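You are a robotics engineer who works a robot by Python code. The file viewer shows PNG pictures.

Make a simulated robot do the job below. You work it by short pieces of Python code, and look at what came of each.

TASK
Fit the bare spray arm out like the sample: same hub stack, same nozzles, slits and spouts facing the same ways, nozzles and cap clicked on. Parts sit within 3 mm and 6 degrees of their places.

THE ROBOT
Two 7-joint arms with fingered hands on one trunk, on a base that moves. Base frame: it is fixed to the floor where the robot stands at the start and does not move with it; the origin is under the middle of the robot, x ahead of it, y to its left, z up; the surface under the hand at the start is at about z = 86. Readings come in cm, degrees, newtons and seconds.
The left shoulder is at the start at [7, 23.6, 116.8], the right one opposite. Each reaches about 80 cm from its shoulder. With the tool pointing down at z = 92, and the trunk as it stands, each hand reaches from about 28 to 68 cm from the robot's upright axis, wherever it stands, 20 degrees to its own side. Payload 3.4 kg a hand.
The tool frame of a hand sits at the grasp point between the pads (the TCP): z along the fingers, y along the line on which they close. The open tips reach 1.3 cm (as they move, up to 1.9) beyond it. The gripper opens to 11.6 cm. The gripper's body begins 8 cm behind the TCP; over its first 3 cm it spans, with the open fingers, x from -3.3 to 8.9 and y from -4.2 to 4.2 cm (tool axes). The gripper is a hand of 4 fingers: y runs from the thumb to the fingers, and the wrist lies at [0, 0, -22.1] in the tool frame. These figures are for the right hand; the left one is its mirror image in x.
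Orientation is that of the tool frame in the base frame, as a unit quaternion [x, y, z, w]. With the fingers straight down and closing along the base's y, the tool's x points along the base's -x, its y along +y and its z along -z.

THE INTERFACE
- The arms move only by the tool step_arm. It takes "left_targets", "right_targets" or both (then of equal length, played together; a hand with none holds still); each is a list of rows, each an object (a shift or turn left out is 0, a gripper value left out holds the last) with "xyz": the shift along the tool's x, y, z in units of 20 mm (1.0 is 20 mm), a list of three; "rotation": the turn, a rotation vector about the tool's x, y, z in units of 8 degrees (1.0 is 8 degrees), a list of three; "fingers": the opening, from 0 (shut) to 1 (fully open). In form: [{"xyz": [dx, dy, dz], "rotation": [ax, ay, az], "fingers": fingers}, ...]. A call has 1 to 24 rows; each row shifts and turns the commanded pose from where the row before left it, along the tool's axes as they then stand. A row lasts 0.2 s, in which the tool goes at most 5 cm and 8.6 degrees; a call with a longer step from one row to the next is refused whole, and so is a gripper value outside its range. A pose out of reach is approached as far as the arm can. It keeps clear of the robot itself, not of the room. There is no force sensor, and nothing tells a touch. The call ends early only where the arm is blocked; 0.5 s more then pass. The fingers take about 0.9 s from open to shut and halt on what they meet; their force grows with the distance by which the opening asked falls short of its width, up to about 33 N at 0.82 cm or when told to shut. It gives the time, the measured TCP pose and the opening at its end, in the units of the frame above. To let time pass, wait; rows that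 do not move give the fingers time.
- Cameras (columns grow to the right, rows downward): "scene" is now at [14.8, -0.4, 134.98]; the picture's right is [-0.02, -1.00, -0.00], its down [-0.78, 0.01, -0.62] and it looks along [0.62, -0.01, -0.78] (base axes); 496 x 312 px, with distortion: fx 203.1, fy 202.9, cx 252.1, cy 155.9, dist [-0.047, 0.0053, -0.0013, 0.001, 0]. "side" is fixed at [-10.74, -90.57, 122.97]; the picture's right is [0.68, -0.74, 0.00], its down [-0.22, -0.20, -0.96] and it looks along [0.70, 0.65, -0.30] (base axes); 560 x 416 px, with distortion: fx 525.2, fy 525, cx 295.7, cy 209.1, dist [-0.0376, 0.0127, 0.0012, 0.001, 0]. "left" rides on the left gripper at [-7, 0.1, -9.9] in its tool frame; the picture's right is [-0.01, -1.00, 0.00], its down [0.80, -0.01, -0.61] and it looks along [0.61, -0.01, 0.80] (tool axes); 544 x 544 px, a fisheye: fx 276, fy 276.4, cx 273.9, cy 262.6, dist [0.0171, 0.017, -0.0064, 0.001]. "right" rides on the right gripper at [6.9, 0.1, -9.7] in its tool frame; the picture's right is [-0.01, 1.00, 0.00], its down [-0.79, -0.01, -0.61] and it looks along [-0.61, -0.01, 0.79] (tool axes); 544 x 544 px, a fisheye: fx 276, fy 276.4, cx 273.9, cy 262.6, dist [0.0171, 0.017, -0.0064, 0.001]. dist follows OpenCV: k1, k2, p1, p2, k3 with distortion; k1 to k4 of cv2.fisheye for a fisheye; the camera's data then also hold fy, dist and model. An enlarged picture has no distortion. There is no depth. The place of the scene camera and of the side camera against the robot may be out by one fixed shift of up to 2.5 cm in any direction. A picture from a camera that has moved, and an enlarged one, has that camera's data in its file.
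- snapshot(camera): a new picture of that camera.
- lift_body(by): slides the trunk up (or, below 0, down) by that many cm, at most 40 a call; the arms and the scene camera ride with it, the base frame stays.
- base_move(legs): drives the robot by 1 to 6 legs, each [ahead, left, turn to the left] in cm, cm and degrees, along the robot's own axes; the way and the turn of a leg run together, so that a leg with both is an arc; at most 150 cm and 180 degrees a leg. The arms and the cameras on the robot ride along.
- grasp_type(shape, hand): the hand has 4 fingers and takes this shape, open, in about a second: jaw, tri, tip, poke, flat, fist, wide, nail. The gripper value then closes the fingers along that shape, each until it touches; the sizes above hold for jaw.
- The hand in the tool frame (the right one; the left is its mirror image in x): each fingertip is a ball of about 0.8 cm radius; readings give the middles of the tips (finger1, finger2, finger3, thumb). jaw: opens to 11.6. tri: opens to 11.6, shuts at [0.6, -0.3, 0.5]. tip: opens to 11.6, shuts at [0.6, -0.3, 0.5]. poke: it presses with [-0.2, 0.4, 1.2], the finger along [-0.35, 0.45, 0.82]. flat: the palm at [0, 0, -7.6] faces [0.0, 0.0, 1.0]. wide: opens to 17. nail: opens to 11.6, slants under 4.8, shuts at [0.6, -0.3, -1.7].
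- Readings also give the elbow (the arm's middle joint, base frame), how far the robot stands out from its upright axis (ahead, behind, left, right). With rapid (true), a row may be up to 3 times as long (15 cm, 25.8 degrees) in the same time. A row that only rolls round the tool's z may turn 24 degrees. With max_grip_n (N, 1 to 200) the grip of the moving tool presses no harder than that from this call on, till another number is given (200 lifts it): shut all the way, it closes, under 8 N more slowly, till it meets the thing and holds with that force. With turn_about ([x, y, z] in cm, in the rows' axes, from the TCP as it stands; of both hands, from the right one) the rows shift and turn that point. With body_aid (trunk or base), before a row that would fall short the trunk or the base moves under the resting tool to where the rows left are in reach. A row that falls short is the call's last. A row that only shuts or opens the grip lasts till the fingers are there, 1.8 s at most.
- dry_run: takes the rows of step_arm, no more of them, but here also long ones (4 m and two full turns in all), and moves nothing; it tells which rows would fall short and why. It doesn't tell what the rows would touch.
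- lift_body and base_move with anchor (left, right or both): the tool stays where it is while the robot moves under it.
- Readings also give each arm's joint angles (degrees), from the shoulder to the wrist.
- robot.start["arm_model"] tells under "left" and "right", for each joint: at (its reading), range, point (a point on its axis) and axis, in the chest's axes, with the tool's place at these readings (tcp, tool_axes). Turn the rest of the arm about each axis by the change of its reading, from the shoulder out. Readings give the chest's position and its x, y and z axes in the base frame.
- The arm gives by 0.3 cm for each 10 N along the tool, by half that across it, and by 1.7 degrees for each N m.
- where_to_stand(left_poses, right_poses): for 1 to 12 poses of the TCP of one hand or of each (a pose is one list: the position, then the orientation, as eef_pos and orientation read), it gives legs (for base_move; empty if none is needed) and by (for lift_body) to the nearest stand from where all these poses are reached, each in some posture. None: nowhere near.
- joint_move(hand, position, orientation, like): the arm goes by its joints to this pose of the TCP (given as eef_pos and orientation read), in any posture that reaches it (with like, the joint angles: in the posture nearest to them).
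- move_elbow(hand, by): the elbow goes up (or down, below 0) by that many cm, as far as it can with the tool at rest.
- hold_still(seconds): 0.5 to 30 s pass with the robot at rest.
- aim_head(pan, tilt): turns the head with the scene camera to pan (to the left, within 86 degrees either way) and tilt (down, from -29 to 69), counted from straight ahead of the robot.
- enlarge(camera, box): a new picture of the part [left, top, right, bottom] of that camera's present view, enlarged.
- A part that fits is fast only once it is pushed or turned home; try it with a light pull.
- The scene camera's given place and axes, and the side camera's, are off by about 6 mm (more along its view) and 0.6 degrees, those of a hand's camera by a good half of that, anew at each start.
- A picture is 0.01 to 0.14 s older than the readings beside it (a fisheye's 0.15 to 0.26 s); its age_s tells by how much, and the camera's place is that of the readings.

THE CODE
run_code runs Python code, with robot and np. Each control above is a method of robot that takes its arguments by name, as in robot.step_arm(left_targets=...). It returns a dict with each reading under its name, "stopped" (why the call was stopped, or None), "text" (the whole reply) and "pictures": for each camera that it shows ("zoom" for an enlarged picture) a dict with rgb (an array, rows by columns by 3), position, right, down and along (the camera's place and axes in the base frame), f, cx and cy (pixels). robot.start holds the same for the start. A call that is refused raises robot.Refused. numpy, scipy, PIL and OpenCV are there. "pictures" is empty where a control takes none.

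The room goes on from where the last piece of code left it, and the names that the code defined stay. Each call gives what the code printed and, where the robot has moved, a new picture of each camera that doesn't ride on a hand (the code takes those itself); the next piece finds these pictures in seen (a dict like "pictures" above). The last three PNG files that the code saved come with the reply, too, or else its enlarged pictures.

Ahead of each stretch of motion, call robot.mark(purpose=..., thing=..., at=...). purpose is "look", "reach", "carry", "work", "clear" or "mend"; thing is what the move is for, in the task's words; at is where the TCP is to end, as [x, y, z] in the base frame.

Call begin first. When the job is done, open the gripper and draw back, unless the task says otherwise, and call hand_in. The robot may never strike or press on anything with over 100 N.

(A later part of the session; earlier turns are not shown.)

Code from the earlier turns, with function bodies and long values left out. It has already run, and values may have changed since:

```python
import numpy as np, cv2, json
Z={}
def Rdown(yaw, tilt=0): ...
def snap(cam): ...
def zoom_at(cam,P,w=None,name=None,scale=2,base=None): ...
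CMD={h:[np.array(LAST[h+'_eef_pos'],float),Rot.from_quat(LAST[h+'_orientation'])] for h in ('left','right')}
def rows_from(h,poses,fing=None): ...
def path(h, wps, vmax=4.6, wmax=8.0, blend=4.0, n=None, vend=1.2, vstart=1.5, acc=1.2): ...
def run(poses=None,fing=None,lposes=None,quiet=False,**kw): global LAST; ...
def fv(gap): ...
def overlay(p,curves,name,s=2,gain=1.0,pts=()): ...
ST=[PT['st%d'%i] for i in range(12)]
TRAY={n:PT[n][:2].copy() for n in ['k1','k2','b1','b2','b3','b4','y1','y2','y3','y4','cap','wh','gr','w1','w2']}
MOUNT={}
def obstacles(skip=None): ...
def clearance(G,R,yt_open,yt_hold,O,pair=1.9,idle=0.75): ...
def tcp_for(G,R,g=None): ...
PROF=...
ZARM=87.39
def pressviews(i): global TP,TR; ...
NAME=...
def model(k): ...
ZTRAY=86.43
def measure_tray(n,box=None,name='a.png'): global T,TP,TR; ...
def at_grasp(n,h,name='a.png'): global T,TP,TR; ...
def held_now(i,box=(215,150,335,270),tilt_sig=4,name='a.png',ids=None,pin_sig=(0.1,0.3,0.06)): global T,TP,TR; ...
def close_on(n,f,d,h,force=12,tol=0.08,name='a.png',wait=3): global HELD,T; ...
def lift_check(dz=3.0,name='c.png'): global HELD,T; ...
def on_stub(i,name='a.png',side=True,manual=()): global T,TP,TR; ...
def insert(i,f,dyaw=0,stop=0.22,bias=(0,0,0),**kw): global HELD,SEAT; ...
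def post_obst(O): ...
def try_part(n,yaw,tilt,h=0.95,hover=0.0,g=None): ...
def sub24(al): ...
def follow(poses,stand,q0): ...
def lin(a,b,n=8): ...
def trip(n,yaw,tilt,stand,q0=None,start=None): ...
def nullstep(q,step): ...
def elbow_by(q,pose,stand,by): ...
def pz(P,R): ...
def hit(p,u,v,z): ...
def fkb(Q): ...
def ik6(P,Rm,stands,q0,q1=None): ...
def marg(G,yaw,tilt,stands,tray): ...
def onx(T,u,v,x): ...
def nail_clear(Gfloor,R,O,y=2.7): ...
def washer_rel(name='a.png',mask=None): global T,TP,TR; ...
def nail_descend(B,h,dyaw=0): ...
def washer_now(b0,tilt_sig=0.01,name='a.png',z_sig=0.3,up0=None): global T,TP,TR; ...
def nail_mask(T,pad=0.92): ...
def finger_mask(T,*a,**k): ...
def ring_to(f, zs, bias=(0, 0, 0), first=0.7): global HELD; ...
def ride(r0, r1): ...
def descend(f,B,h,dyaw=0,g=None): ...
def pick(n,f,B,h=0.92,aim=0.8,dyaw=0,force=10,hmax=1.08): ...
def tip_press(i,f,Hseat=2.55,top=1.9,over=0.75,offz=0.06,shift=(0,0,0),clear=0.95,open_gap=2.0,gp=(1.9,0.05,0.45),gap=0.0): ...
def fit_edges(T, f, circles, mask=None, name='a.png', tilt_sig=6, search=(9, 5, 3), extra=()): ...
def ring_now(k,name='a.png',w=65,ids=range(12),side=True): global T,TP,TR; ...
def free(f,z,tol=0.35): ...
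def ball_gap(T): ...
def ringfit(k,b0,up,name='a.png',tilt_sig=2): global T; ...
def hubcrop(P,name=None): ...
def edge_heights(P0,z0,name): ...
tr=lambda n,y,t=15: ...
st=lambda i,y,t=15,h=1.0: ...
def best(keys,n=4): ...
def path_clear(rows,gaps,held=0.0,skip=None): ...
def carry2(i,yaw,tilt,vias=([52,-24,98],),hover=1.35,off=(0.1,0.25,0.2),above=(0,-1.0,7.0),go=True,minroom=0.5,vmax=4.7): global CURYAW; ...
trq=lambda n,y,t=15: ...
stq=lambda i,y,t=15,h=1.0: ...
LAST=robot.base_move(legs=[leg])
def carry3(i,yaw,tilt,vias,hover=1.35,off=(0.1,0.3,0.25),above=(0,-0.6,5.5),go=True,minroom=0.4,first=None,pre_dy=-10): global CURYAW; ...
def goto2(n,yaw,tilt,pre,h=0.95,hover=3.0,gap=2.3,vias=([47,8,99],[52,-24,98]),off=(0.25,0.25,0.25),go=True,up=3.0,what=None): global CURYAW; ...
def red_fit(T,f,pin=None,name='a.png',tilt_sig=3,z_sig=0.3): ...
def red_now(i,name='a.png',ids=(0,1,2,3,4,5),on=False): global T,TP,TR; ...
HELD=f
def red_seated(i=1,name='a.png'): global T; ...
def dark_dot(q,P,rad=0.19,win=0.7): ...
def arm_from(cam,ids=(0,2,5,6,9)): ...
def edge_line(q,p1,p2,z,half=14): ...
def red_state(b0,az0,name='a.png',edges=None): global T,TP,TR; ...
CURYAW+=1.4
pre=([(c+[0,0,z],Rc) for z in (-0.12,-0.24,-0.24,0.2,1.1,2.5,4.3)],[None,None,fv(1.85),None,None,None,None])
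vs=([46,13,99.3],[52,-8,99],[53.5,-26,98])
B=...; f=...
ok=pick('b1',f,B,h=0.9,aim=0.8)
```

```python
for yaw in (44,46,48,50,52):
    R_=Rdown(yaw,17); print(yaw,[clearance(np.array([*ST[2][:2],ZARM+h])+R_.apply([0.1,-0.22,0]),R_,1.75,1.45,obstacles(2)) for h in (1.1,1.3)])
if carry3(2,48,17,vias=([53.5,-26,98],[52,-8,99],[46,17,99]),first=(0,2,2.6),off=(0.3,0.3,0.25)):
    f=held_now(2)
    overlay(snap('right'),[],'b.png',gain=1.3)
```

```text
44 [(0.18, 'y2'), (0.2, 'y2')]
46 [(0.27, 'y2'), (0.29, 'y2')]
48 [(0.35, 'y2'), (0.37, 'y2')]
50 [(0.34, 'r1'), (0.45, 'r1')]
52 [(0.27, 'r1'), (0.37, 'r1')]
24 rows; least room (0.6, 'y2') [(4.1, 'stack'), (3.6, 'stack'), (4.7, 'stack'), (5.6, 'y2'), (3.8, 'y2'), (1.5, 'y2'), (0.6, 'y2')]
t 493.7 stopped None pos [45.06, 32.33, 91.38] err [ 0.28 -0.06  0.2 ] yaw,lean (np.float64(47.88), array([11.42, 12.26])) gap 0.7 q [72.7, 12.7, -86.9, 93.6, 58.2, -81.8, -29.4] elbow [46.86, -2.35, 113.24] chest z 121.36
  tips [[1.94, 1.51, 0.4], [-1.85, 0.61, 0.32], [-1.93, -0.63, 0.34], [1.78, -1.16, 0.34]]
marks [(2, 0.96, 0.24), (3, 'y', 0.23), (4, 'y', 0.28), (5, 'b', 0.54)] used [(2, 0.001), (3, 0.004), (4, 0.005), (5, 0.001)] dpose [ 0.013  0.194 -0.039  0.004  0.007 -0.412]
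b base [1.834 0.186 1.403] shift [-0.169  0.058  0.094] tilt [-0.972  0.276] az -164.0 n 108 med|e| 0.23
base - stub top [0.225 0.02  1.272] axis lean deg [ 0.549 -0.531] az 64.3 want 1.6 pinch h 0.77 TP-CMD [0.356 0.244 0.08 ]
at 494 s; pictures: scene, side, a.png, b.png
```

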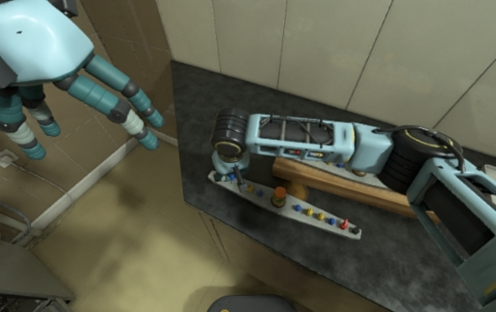

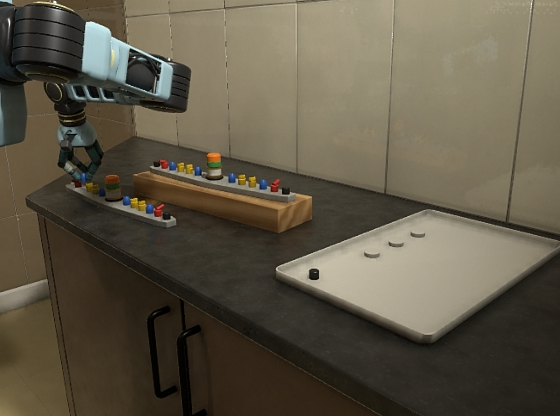

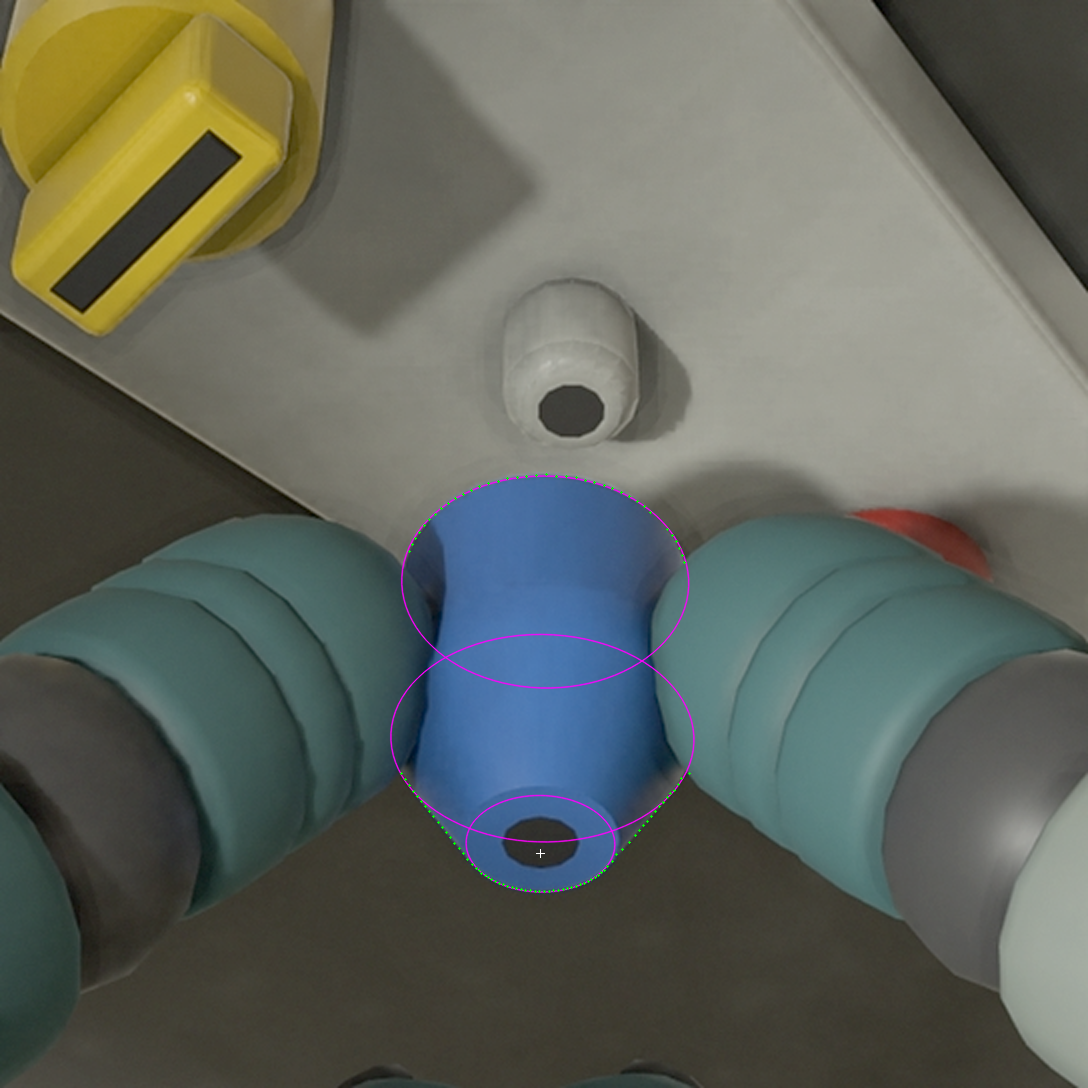

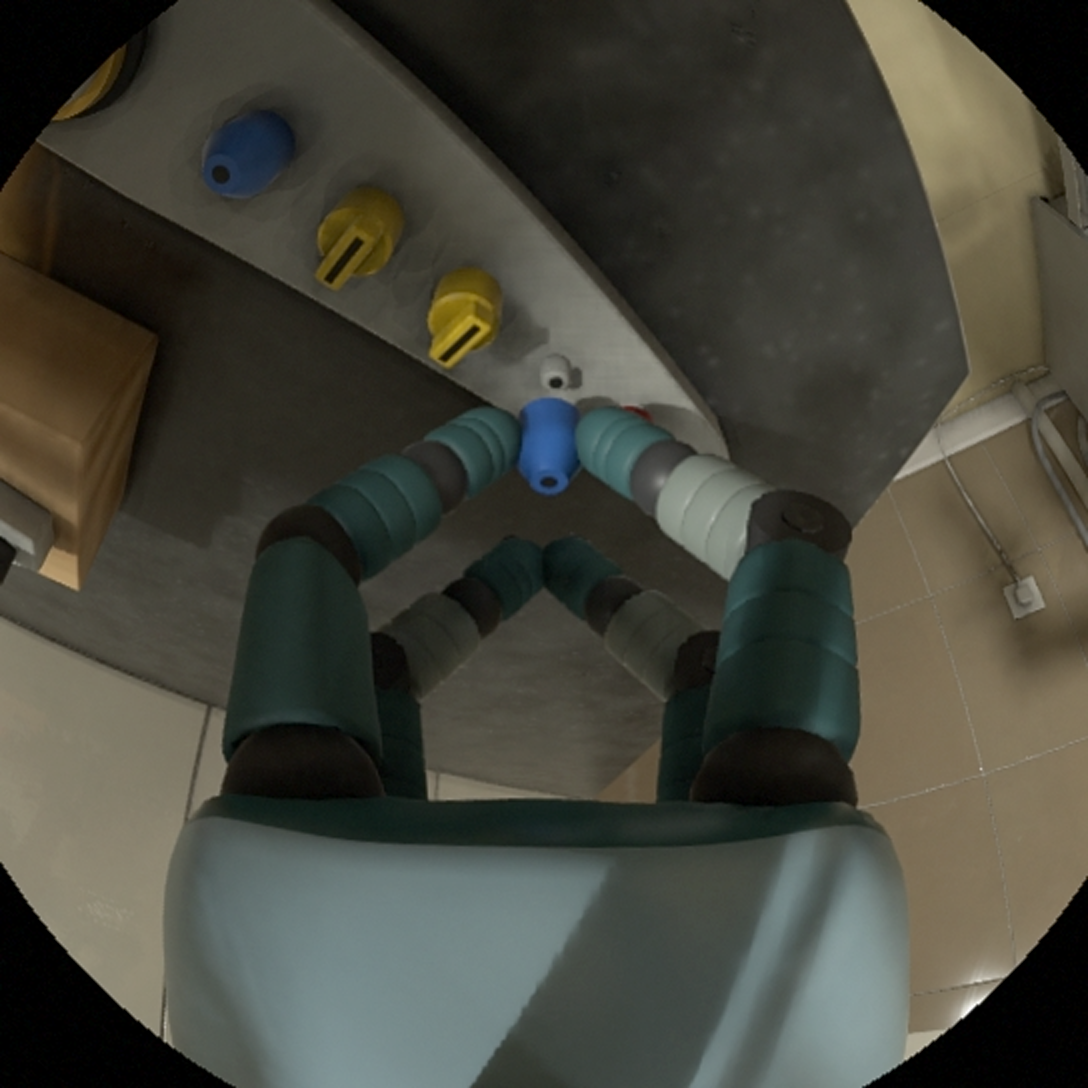

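```python
insert(2,f,dyaw=1.0,stop=0.34,bias=(-0.02,-0.01,0),max_grip_n=6)
f=on_stub(2)
```

```text
t 495.5 stopped None pos [44.76, 32.43, 89.72] err [0.24 0.05 0.19] yaw,lean (np.float64(48.89), array([11.02, 12.48])) gap 0.61 q [71.3, 12.5, -88.1, 93.0, 56.9, -80.1, -30.2] elbow [46.54, -2.49, 112.8] chest z 121.36
  tips [[1.94, 1.51, 0.4], [-1.85, 0.61, 0.32], [-1.93, -0.63, 0.34], [1.81, -1.13, 0.5]]
b base [1.722 0.215 1.417] shift [-0.111 -0.029  0.018] tilt [-0.282  3.995] az -164.0 n 104 med|e| 0.21
base - seat [-0.015 -0.026  0.477] lean [-1.698 -3.604] az 65.7  want 1.6 pinch h 0.79 TP-CMD [0.315 0.128 0.194]
at 496 s; pictures: scene, side, a.png, b.png
```

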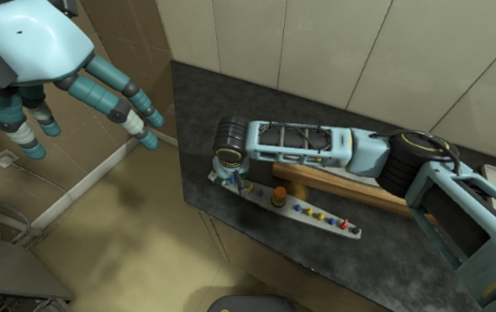

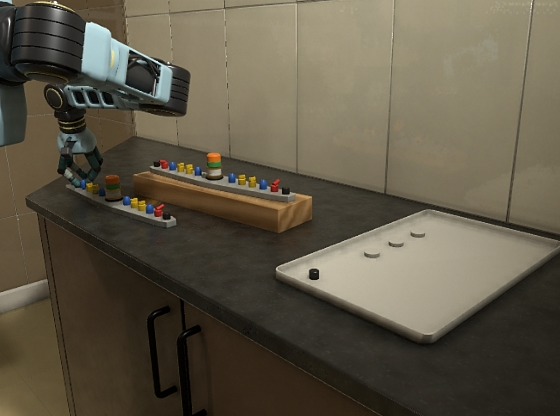

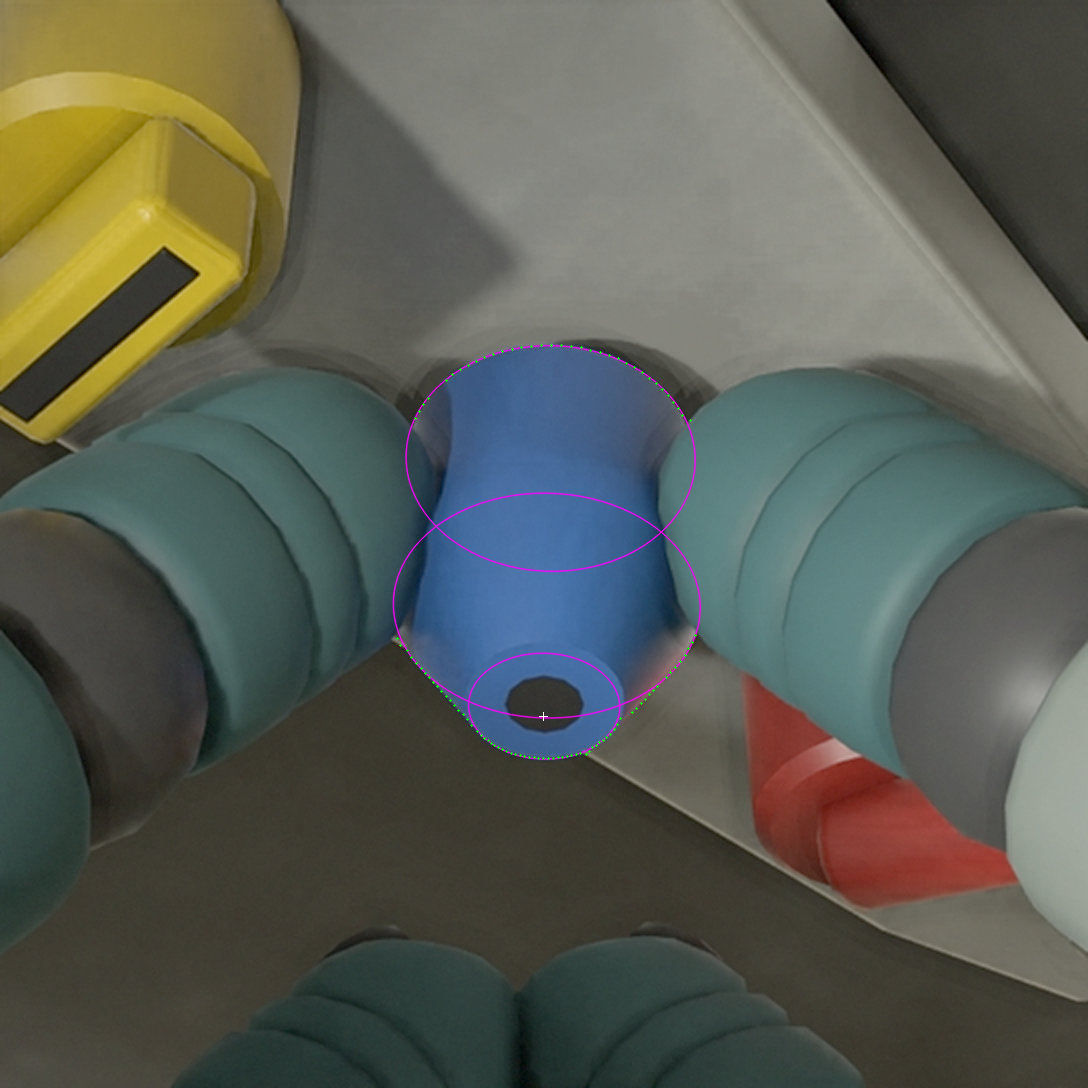

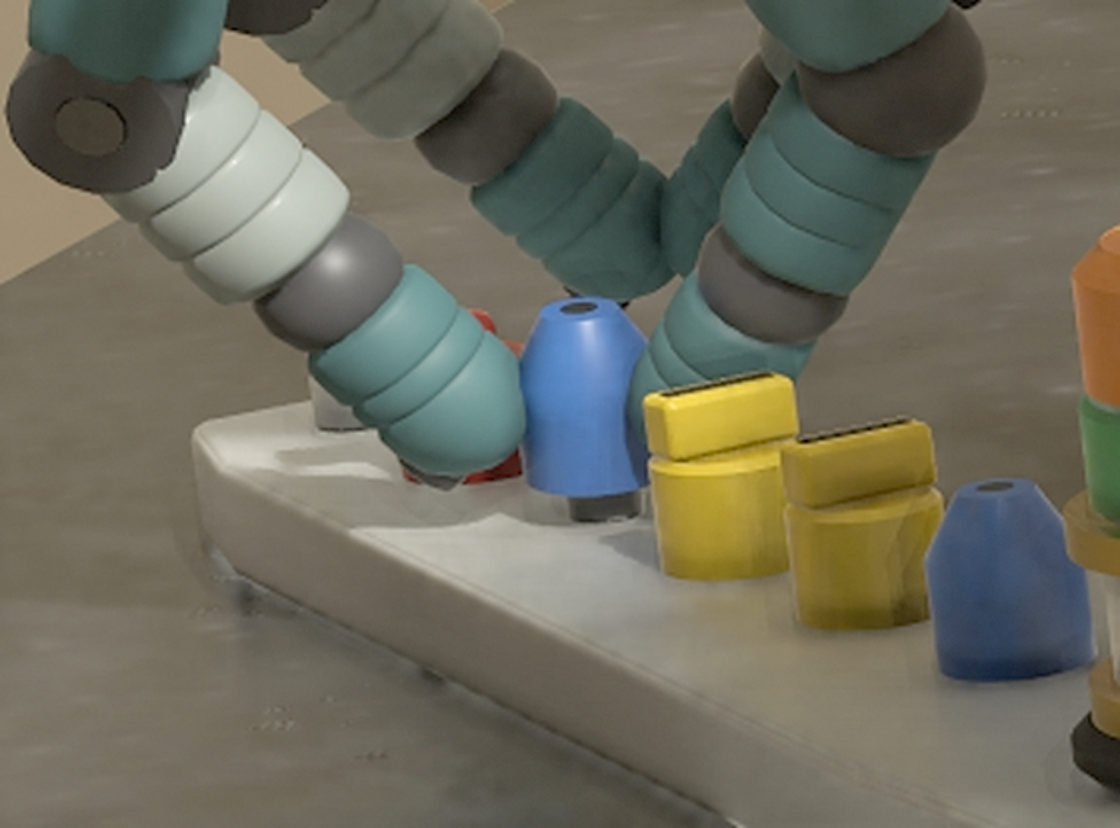

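```python
tip_press(2,f,offz=0.2,open_gap=1.95)
pressviews(2)
```

```text
shift [0.187 0.472 0.   ] lat [0.096 0.11  0.   ]
t 499.7 stopped None pos [45.11, 33.11, 90.9] err [0.33 0.17 0.92] yaw,lean (np.float64(48.9), array([11.12, 12.53])) gap 0.0 q [72.3, 11.4, -87.7, 91.2, 58.0, -80.2, -31.0] elbow [46.9, -1.63, 113.37] chest z 121.57
  tips [[1.88, 0.52, 0.47], [-1.96, 0.61, 0.47], [-1.94, -0.52, 0.49], [1.88, -0.57, 0.39]]
[0.179 0.163 2.462] TP-CMD [0.372 0.249 0.861]
at 500 s; pictures: scene, side, a.png, b.png
```

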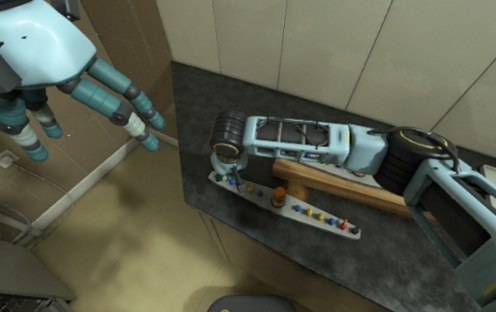

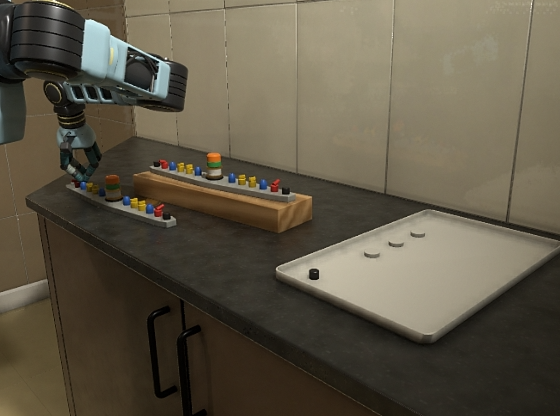

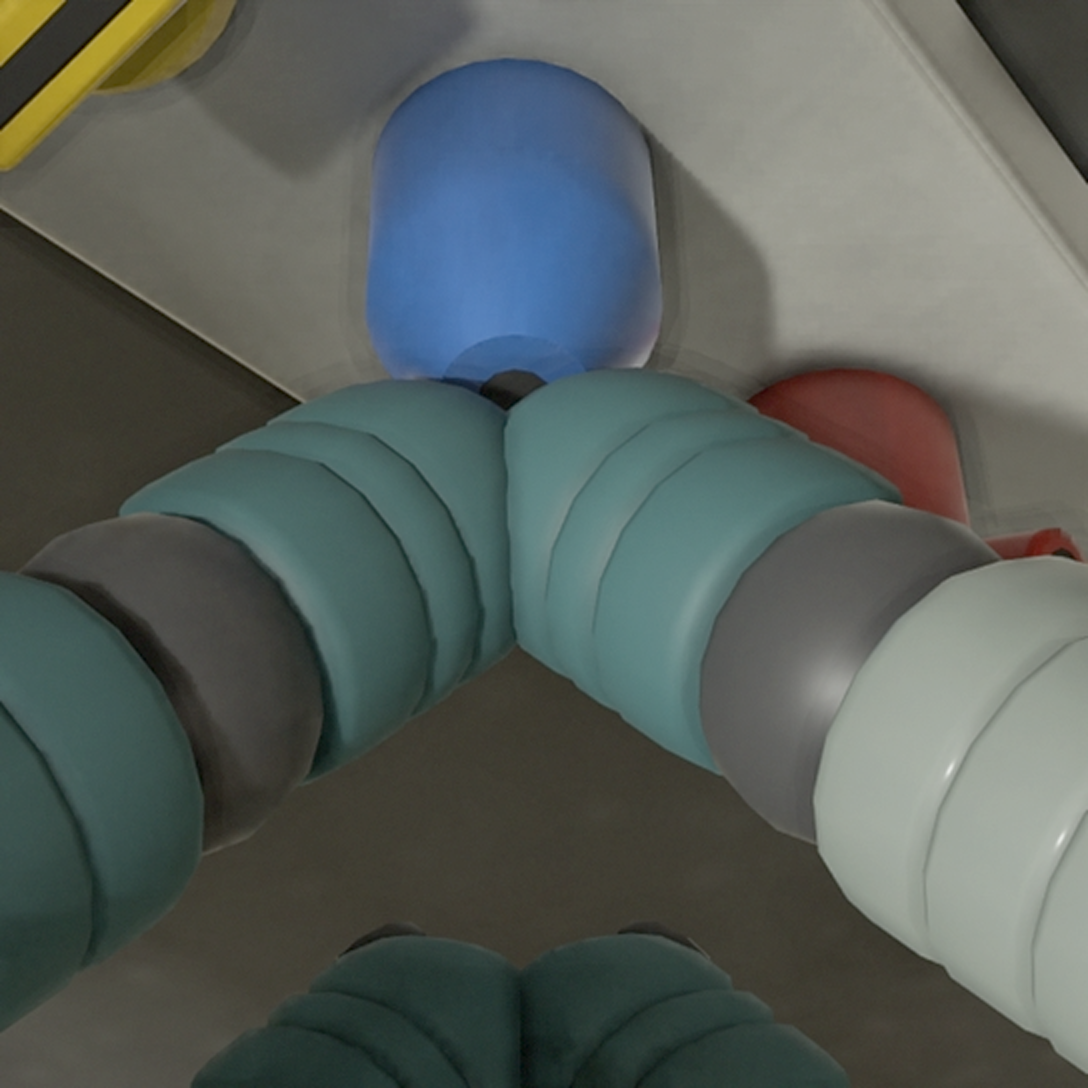

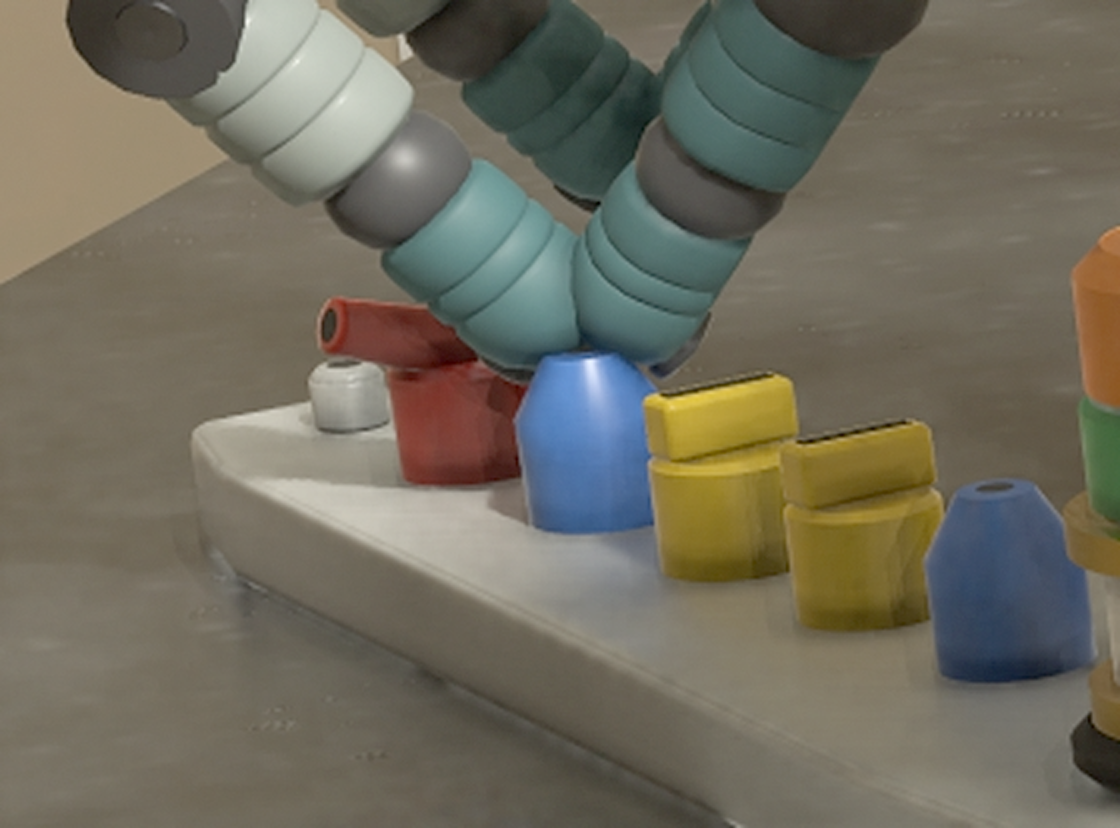

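```python
MOUNT[2]='b1'
print(PROF['k'])
for tl in (8,12):
    print('pick',tl,[(yaw,clearance([*TRAY['k1'],ZTRAY+0.85],Rdown(yaw,tl),1.95,1.45,obstacles('k1'))[0]) for yaw in (-30,-15,0,10,20,30,40,50)])
    print('place',tl,[(yaw,clearance([*ST[0][:2],ZARM+1.1],Rdown(yaw,tl),1.8,1.45,obstacles(0))[0]) for yaw in (30,40,45,50,55,60,70,80)])
c,Rc=CMD['right']
pre=([(c+[0,0,z],Rc) for z in (0.4,0.85,1.7,3.0)],[None]*4)
vs=([46,13,99.3],[52,-8,99],[52,-26,97.5])
for yaw in (10,20,30): print(yaw,goto2('k1',yaw,10,pre,vias=vs,go=False,off=(0.45,0.05,0.33)))
for yaw in (50,60,70):
    R1=Rdown(yaw,10); g=tcp_for([*ST[0][:2],ZARM+1.0],R1); print(yaw,robot.dry_run(right_targets=rows_from('right',[(g+[0,0,6],R1),(g,R1)]))['text'][:200])
```

```text
[(0.8, 0.02), (0.8, 1.2), (0.7, 1.3)]
pick 8 [(-30, 0.92), (-15, 1.15), (0, 1.16), (10, 0.96), (20, 0.58), (30, 0.28), (40, 0.06), (50, -0.06)]
place 8 [(30, -0.06), (40, 0.27), (45, 0.44), (50, 0.62), (55, 0.78), (60, 0.93), (70, 1.21), (80, 1.46)]
pick 12 [(-30, 0.83), (-15, 1.11), (0, 1.15), (10, 1.12), (20, 0.75), (30, 0.43), (40, 0.17), (50, 0.05)]
place 12 [(30, -0.08), (40, 0.25), (45, 0.42), (50, 0.59), (55, 0.76), (60, 0.91), (70, 1.2), (80, 1.46)]
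24 rows; least room (2.3, 'rim') [(4.0, 'y2'), (5.3, 'y1'), (4.2, 'stack'), (3.2, 'stack'), (4.0, 'stack'), (5.4, 'stack')]
10 True
24 rows; least room (2.0, 'rim') [(4.0, 'y2'), (5.3, 'y1'), (4.2, 'stack'), (3.2, 'stack'), (4.0, 'stack'), (5.5, 'stack')]
20 True
23 rows; least room (1.8, 'rim') [(4.1, 'y2'), (5.3, 'y1'), (3.9, 'stack'), (3.4, 'stack'), (4.2, 'stack'), (6.2, 'stack')]
30 True
50 every row is in reach
right fingertips at the last pose, as now bent (base frame): [[43.6, 38.1, 88.7], [46.0, 41.0, 89.3], [46.9, 40.2, 89.3], [44.6, 37.4, 88.7]]
60 every row is in reach
right fingertips at the last pose, as now bent (base frame): [[43.5, 38.0, 88.7], [45.4, 41.3, 89.3], [46.4, 40.7, 89.3], [44.6, 37.5, 88.7]]
70 every row is in reach
right fingertips at the last pose, as now bent (base frame): [[43.5, 37.9, 88.7], [44.8, 41.5, 89.3], [45.9, 41.0, 89.3], [44.6, 37.6, 88.7]]
at 500 s; pictures: scene, side
```

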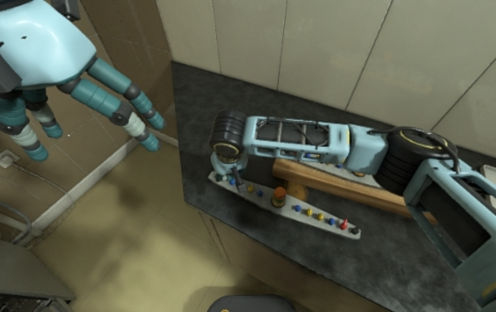

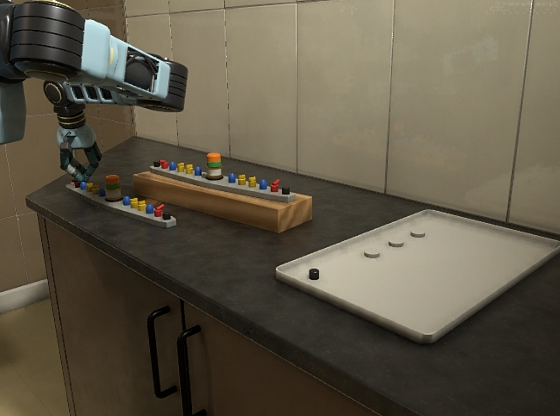

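```python
robot.mark(purpose='clear',thing=NAME['b'],at=[float(x) for x in pre[0][-1][0]])
# mark the reach right after the lift-off rows
def goto3(n,yaw,tilt,pre,h=0.95,hover=3.0,gap=2.3,vias=(),off=(0.25,0.25,0.25),up=3.0):
    global CURYAW
    c,Rc=CMD['right']; p0,R0=pre[0][-1]; y0=CURYAW; t0=np.degrees(np.arccos(-Rc.apply([0,0,1])[2]))
    R1=Rdown(yaw,tilt); goal=tcp_for([*TRAY[n],ZTRAY+h+hover],R1)-np.array(off)
    W=[p0+[0,-0.5,up]]+[np.array(v,float) for v in vias]+[goal+[0,2.5,2.6],goal]; s=np.cumsum([np.linalg.norm(b-a) for a,b in zip([p0]+W[:-2],W[:-1])]); s=np.r_[s/s[-1],1]
    wps=[(w,Rdown(y0+(yaw-y0)*k,t0+(tilt-t0)*k)) for w,k in zip(W,s)]
    keep=CMD['right']; CMD['right']=[p0,R0]; pp=path('right',wps,vmax=4.7,wmax=8.3,vstart=1.8,vend=0.8,acc=1.3,blend=4); CMD['right']=keep
    rows=pre[0]+pp; F=pre[1]+[None]*4+[fv(gap)]+[None]*(len(pp)-5)
    assert len(rows)<=24
    robot.mark(purpose='reach',thing=NAME[n[0]],at=[float(x) for x in goal-[0,0,hover]]); run(rows,F); CURYAW=yaw
print(CURYAW); CURYAW=49.0
goto2('k1',10,10,pre,vias=vs,off=(0.45,0.05,0.33))
f,B=measure_tray('k1')
Z['d8']=zoom_at('side',ST[2]+[0,-2,.5],60); overlay(Z['d8'],[],'b.png',gain=1.6)
```

```text
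48
24 rows; least room (2.3, 'rim') [(4.0, 'y2'), (5.3, 'y1'), (4.2, 'stack'), (3.2, 'stack'), (4.0, 'stack'), (5.5, 'stack')]
t 505.8 stopped None pos [46.8, -41.7, 91.19] err [0.27 0.17 0.25] yaw,lean (np.float64(10.04), array([9.95, 1.56])) gap 2.14 q [74.3, 137.7, -102.2, 109.2, 96.8, -54.8, -105.2] elbow [15.98, -37.68, 125.81] chest z 121.43
  tips [[1.92, 1.94, 0.49], [-1.96, 1.97, 0.44], [-1.93, -1.94, 0.48], [1.88, -1.88, 0.5]]
k base [2.535 0.129 4.397] shift [ 0.007 -0.194 -0.009] tilt [-0. -0.] az 170.0 n 111 med|e| 0.16
k1 at [ 45.17  -41.943  86.421] az -0.0 TP-CMD [0.363 0.111 0.251]
at 506 s; pictures: scene, side, a.png, b.png
```

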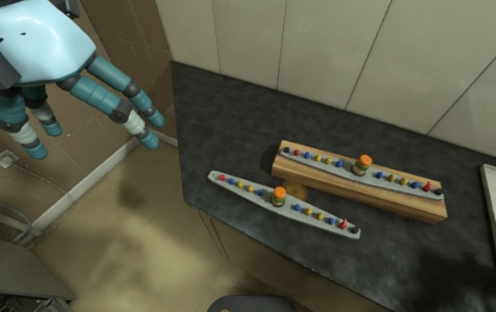

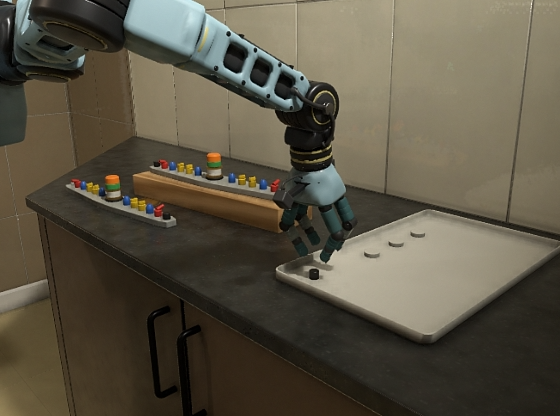

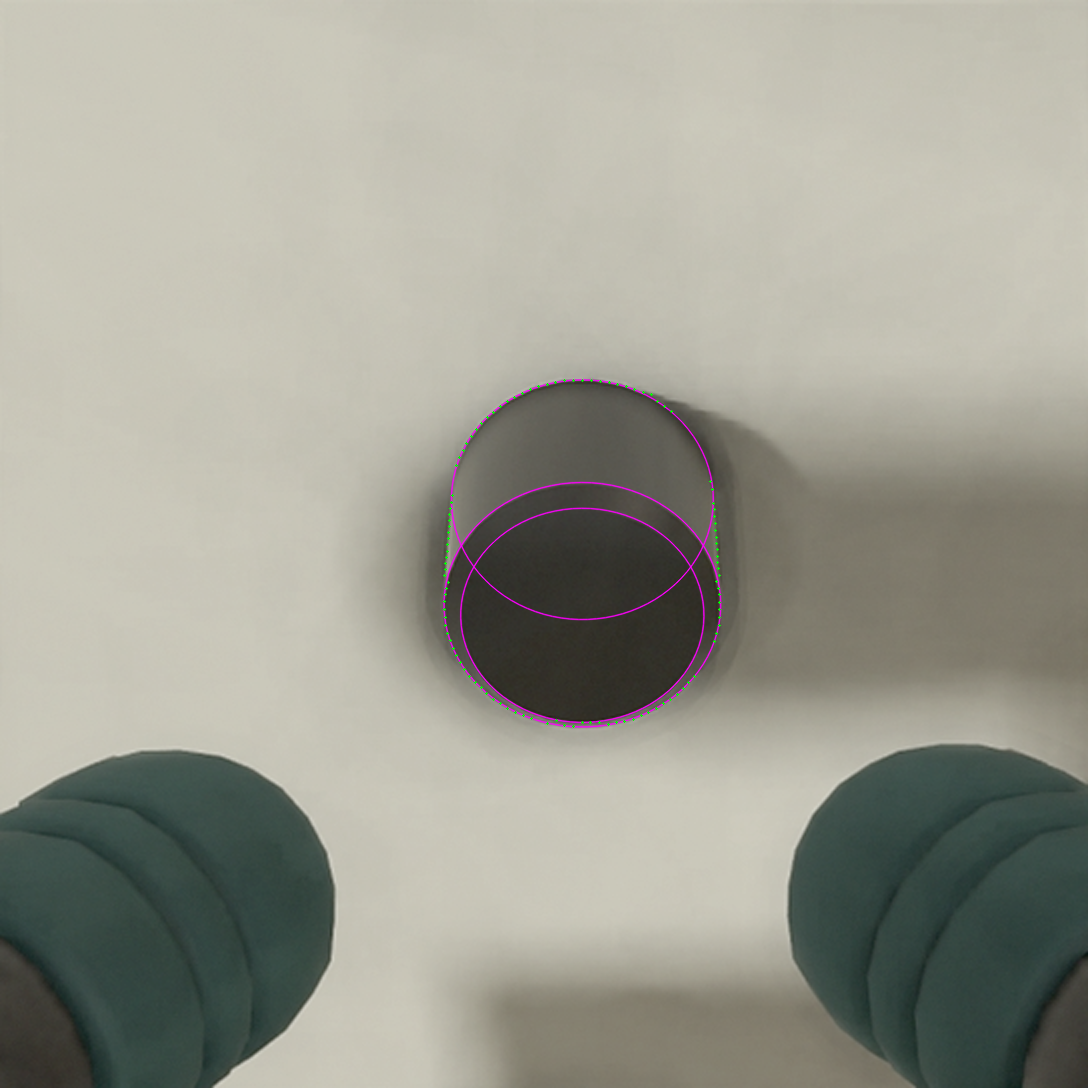

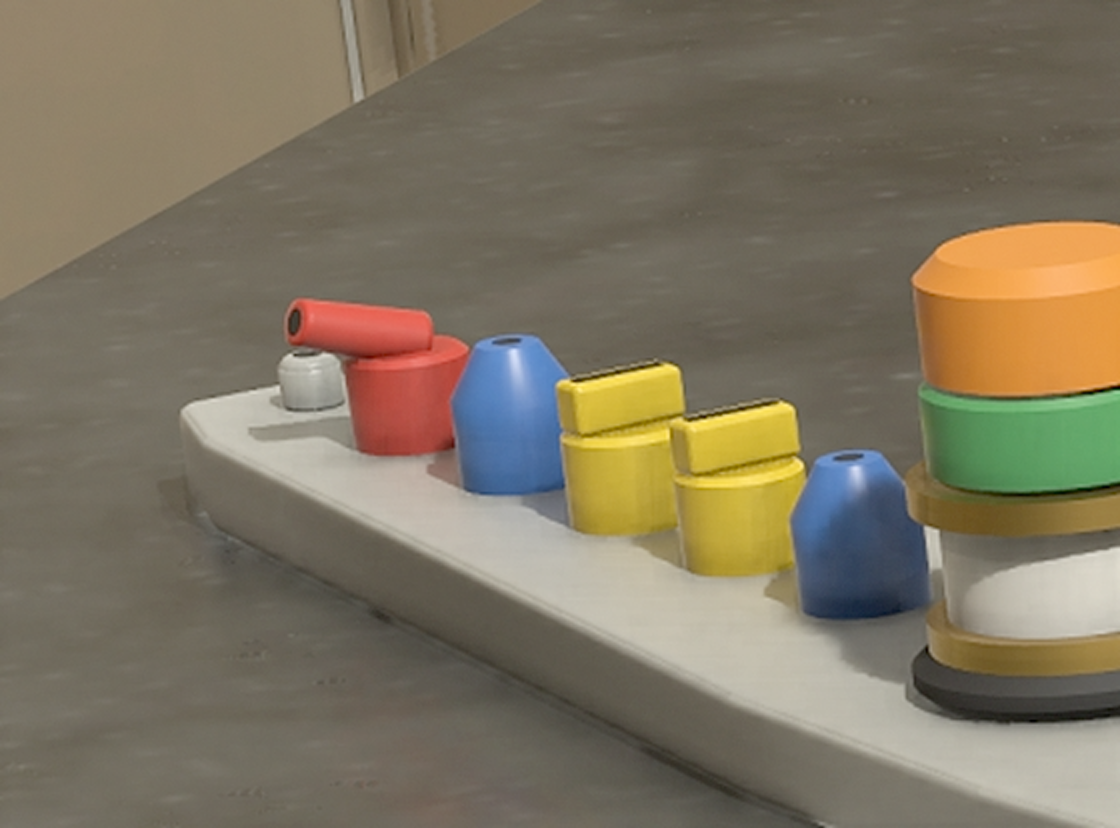

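```python
descend(f,B,0.8)
f,d=at_grasp('k1',0.88,name='b.png')
```

```text
t 507.2 stopped None pos [46.91, -41.74, 88.26] err [0.34 0.   0.39] yaw,lean (np.float64(9.92), array([9.94, 1.66])) gap 2.14 q [76.5, 135.2, -108.0, 107.2, 94.2, -51.1, -104.4] elbow [16.66, -38.02, 124.99] chest z 121.54
  tips [[1.92, 1.94, 0.49], [-1.96, 1.97, 0.44], [-1.93, -1.94, 0.48], [1.88, -1.88, 0.5]]
k base [ 2.08  -0.081  1.637] shift [-0.03   0.083 -0.198] tilt [-0. -0.] az 170.1 n 116 med|e| 0.16
pinch rel. base [ 0.03  -0.083  1.078] az 0.0
at 507 s; pictures: scene, side, b.png
```

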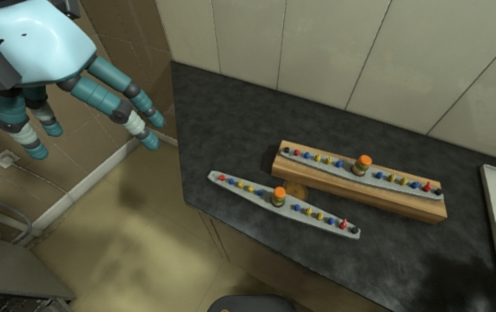

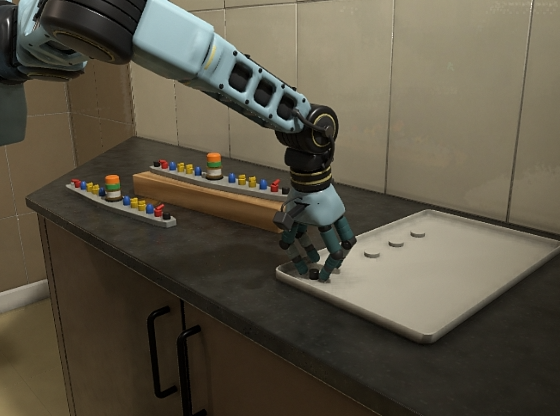

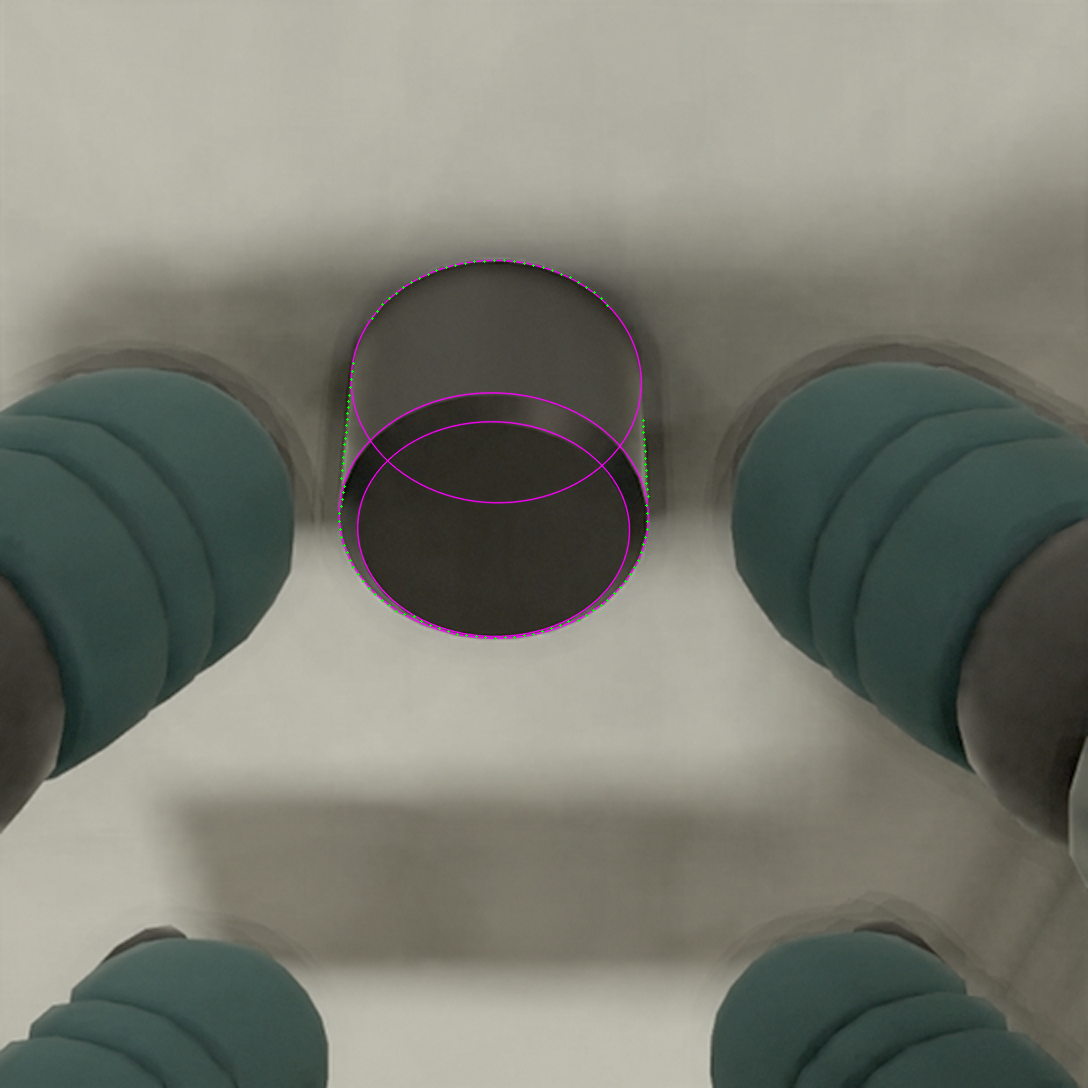

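```python
close_on('k1',f,np.array([0.07,-0.02,d[2]]),0.86,tol=0,force=9)
print(HELD['h'])
if HELD['h']<1.08: print(lift_check()); print('up',HELD['up'],'pinch pt',HELD['b']+HELD['h']*HELD['up'], 'lean world',np.degrees(CMD['right'][1].apply(HELD['up'])[:2]),LAST['right_fingertips'])
```

```text
t 509.2 stopped None pos [47.05, -41.55, 88.05] err [0.41 0.2  0.4 ] yaw,lean (np.float64(9.92), array([9.83, 1.54])) gap 0.8 q [76.5, 134.7, -108.1, 106.8, 94.2, -51.0, -104.3] elbow [16.9, -37.96, 125.03] chest z 121.45
  tips [[1.88, 1.54, 0.4], [-1.89, 0.57, 0.44], [-1.93, -0.61, 0.43], [1.85, -1.26, 0.39]]
k base [2.075 0.123 1.375] shift [-0.029 -0.185  0.04 ] tilt [-0.276 -0.399] az 170.1 n 75 med|e| 0.18
held: pinch rel. base [-0.005  0.117  0.821]
0.8209865888765252
k base [2.059 0.133 1.38 ] shift [-0.016 -0.009 -0.002] tilt [0.31  0.102] az 170.1 n 72 med|e| 0.26
tip distance 2.83 moved 0.02
True
up [-0.181 -0.002 -0.984] pinch pt [1.91  0.131 0.572] lean world [ 0.435 -0.042] [[1.88, 1.54, 0.4], [-1.89, 0.57, 0.44], [-1.93, -0.61, 0.43], [1.94, -1.29, 0.32]]
at 511 s; pictures: scene, side, a.png, c.png
```

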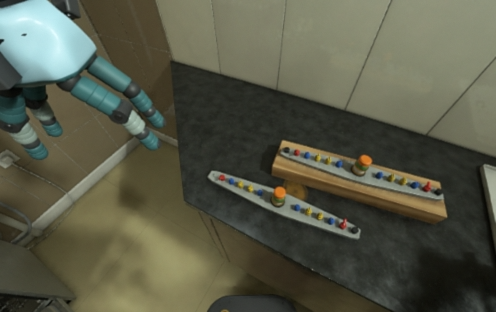

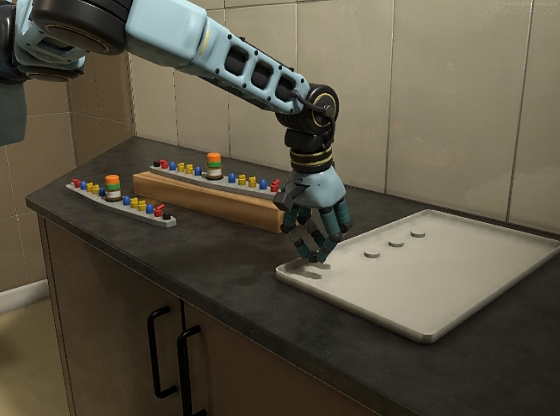

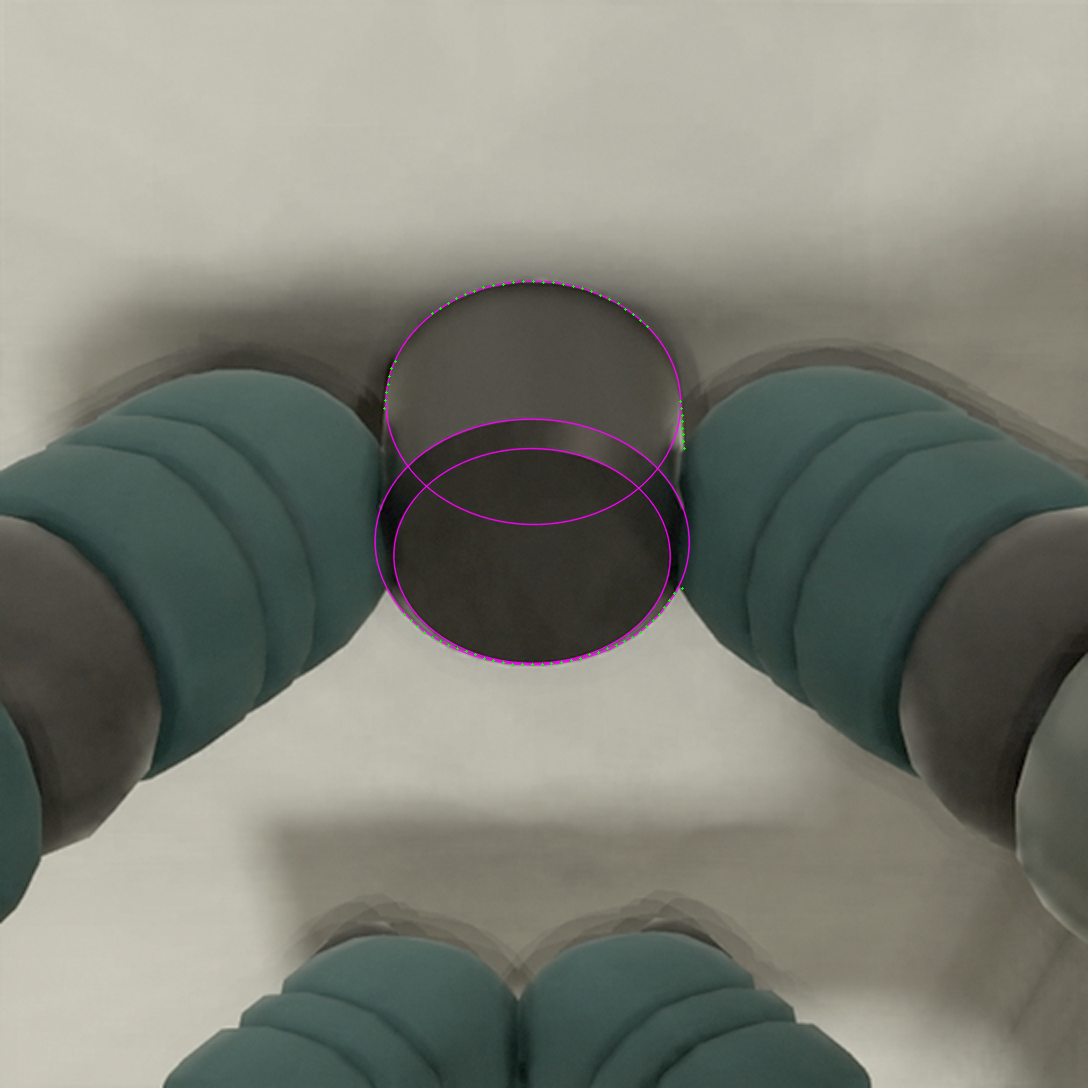

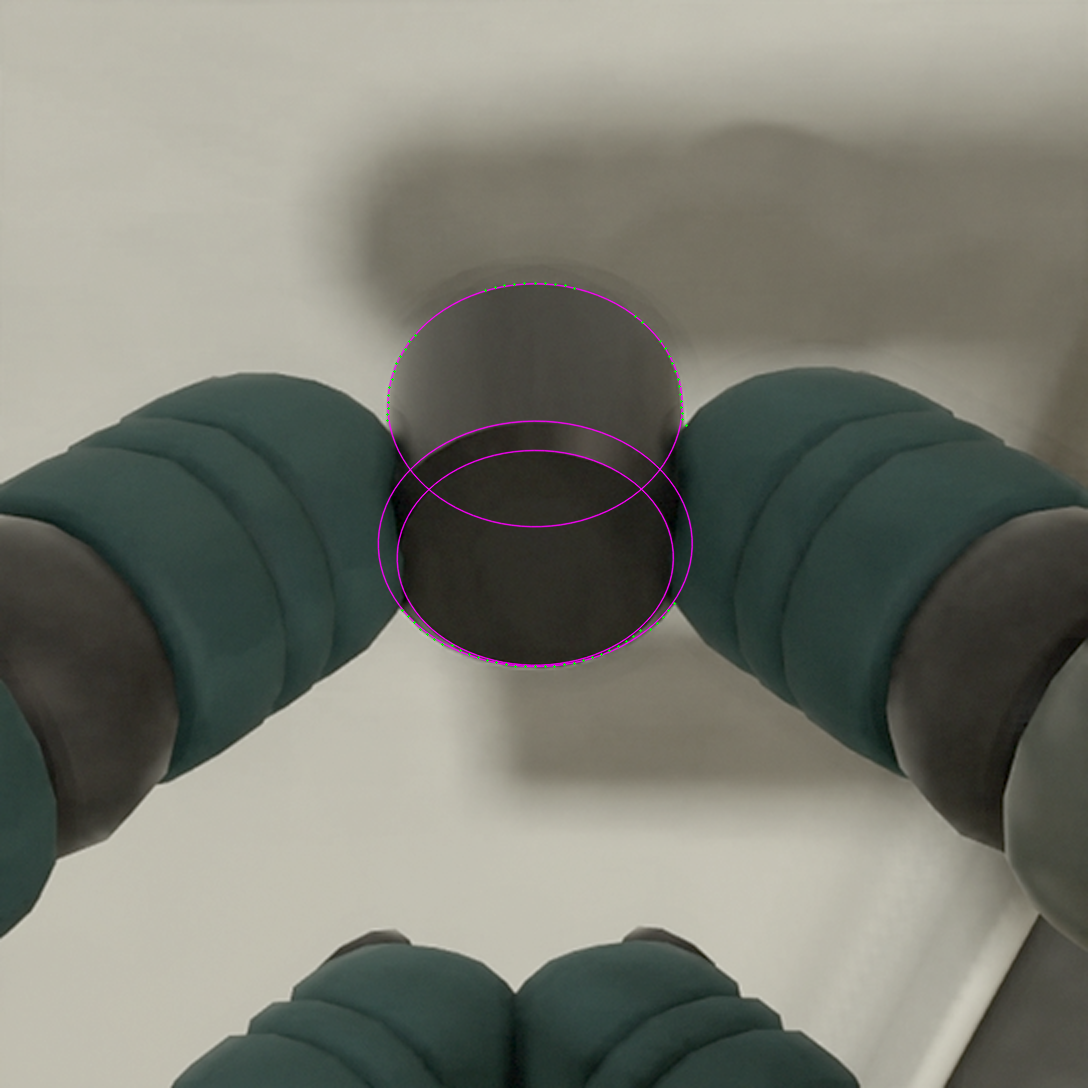

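```python
del TRAY['k1']
if carry3(0,60,10.3,vias=([51,-26,97.5],[51.5,-8,99],[46,17,99]),first=(0.5,2,2.6),off=(0.35,0.2,0.12)):
    f=held_now(0)
    overlay(snap('right'),[],'b.png',gain=1.3)
```

```text
21 rows; least room (1.4, 'r1') [(4.0, 'stack'), (5.9, 'stack'), (6.2, 'y2'), (5.6, 'r1'), (4.3, 'r1'), (2.4, 'r1'), (1.4, 'r1')]
t 516.1 stopped None pos [44.6, 39.12, 91.12] err [0.22 0.12 0.05] yaw,lean (np.float64(59.97), array([5.14, 8.89])) gap 0.84 q [73.8, -4.5, -84.3, 65.8, 66.1, -81.3, -53.0] elbow [43.32, 4.71, 114.07] chest z 121.39
  tips [[1.88, 1.54, 0.4], [-1.89, 0.57, 0.44], [-1.97, -0.66, 0.38], [1.94, -1.29, 0.32]]
no slit seen
marks [(0, 2.34, 0.28), (1, 'r', 0.7), (2, 'b', 0.4), (3, 'y', 0.32)] used [(1, 0.005), (2, 0.007), (3, 0.005)] dpose [-0.012  0.181 -0.02  -0.002  0.    -0.313]
k base [2.013 0.108 1.352] shift [-0.04   0.025  0.036] tilt [-1.213  1.298] az 170.1 n 77 med|e| 0.22
base - stub top [-0.001  0.107  1.337] axis lean deg [ 0.497 -1.612] az 50.3 want 1.6 pinch h 0.79 TP-CMD [0.299 0.29  0.071]
at 516 s; pictures: scene, side, a.png, b.png
```

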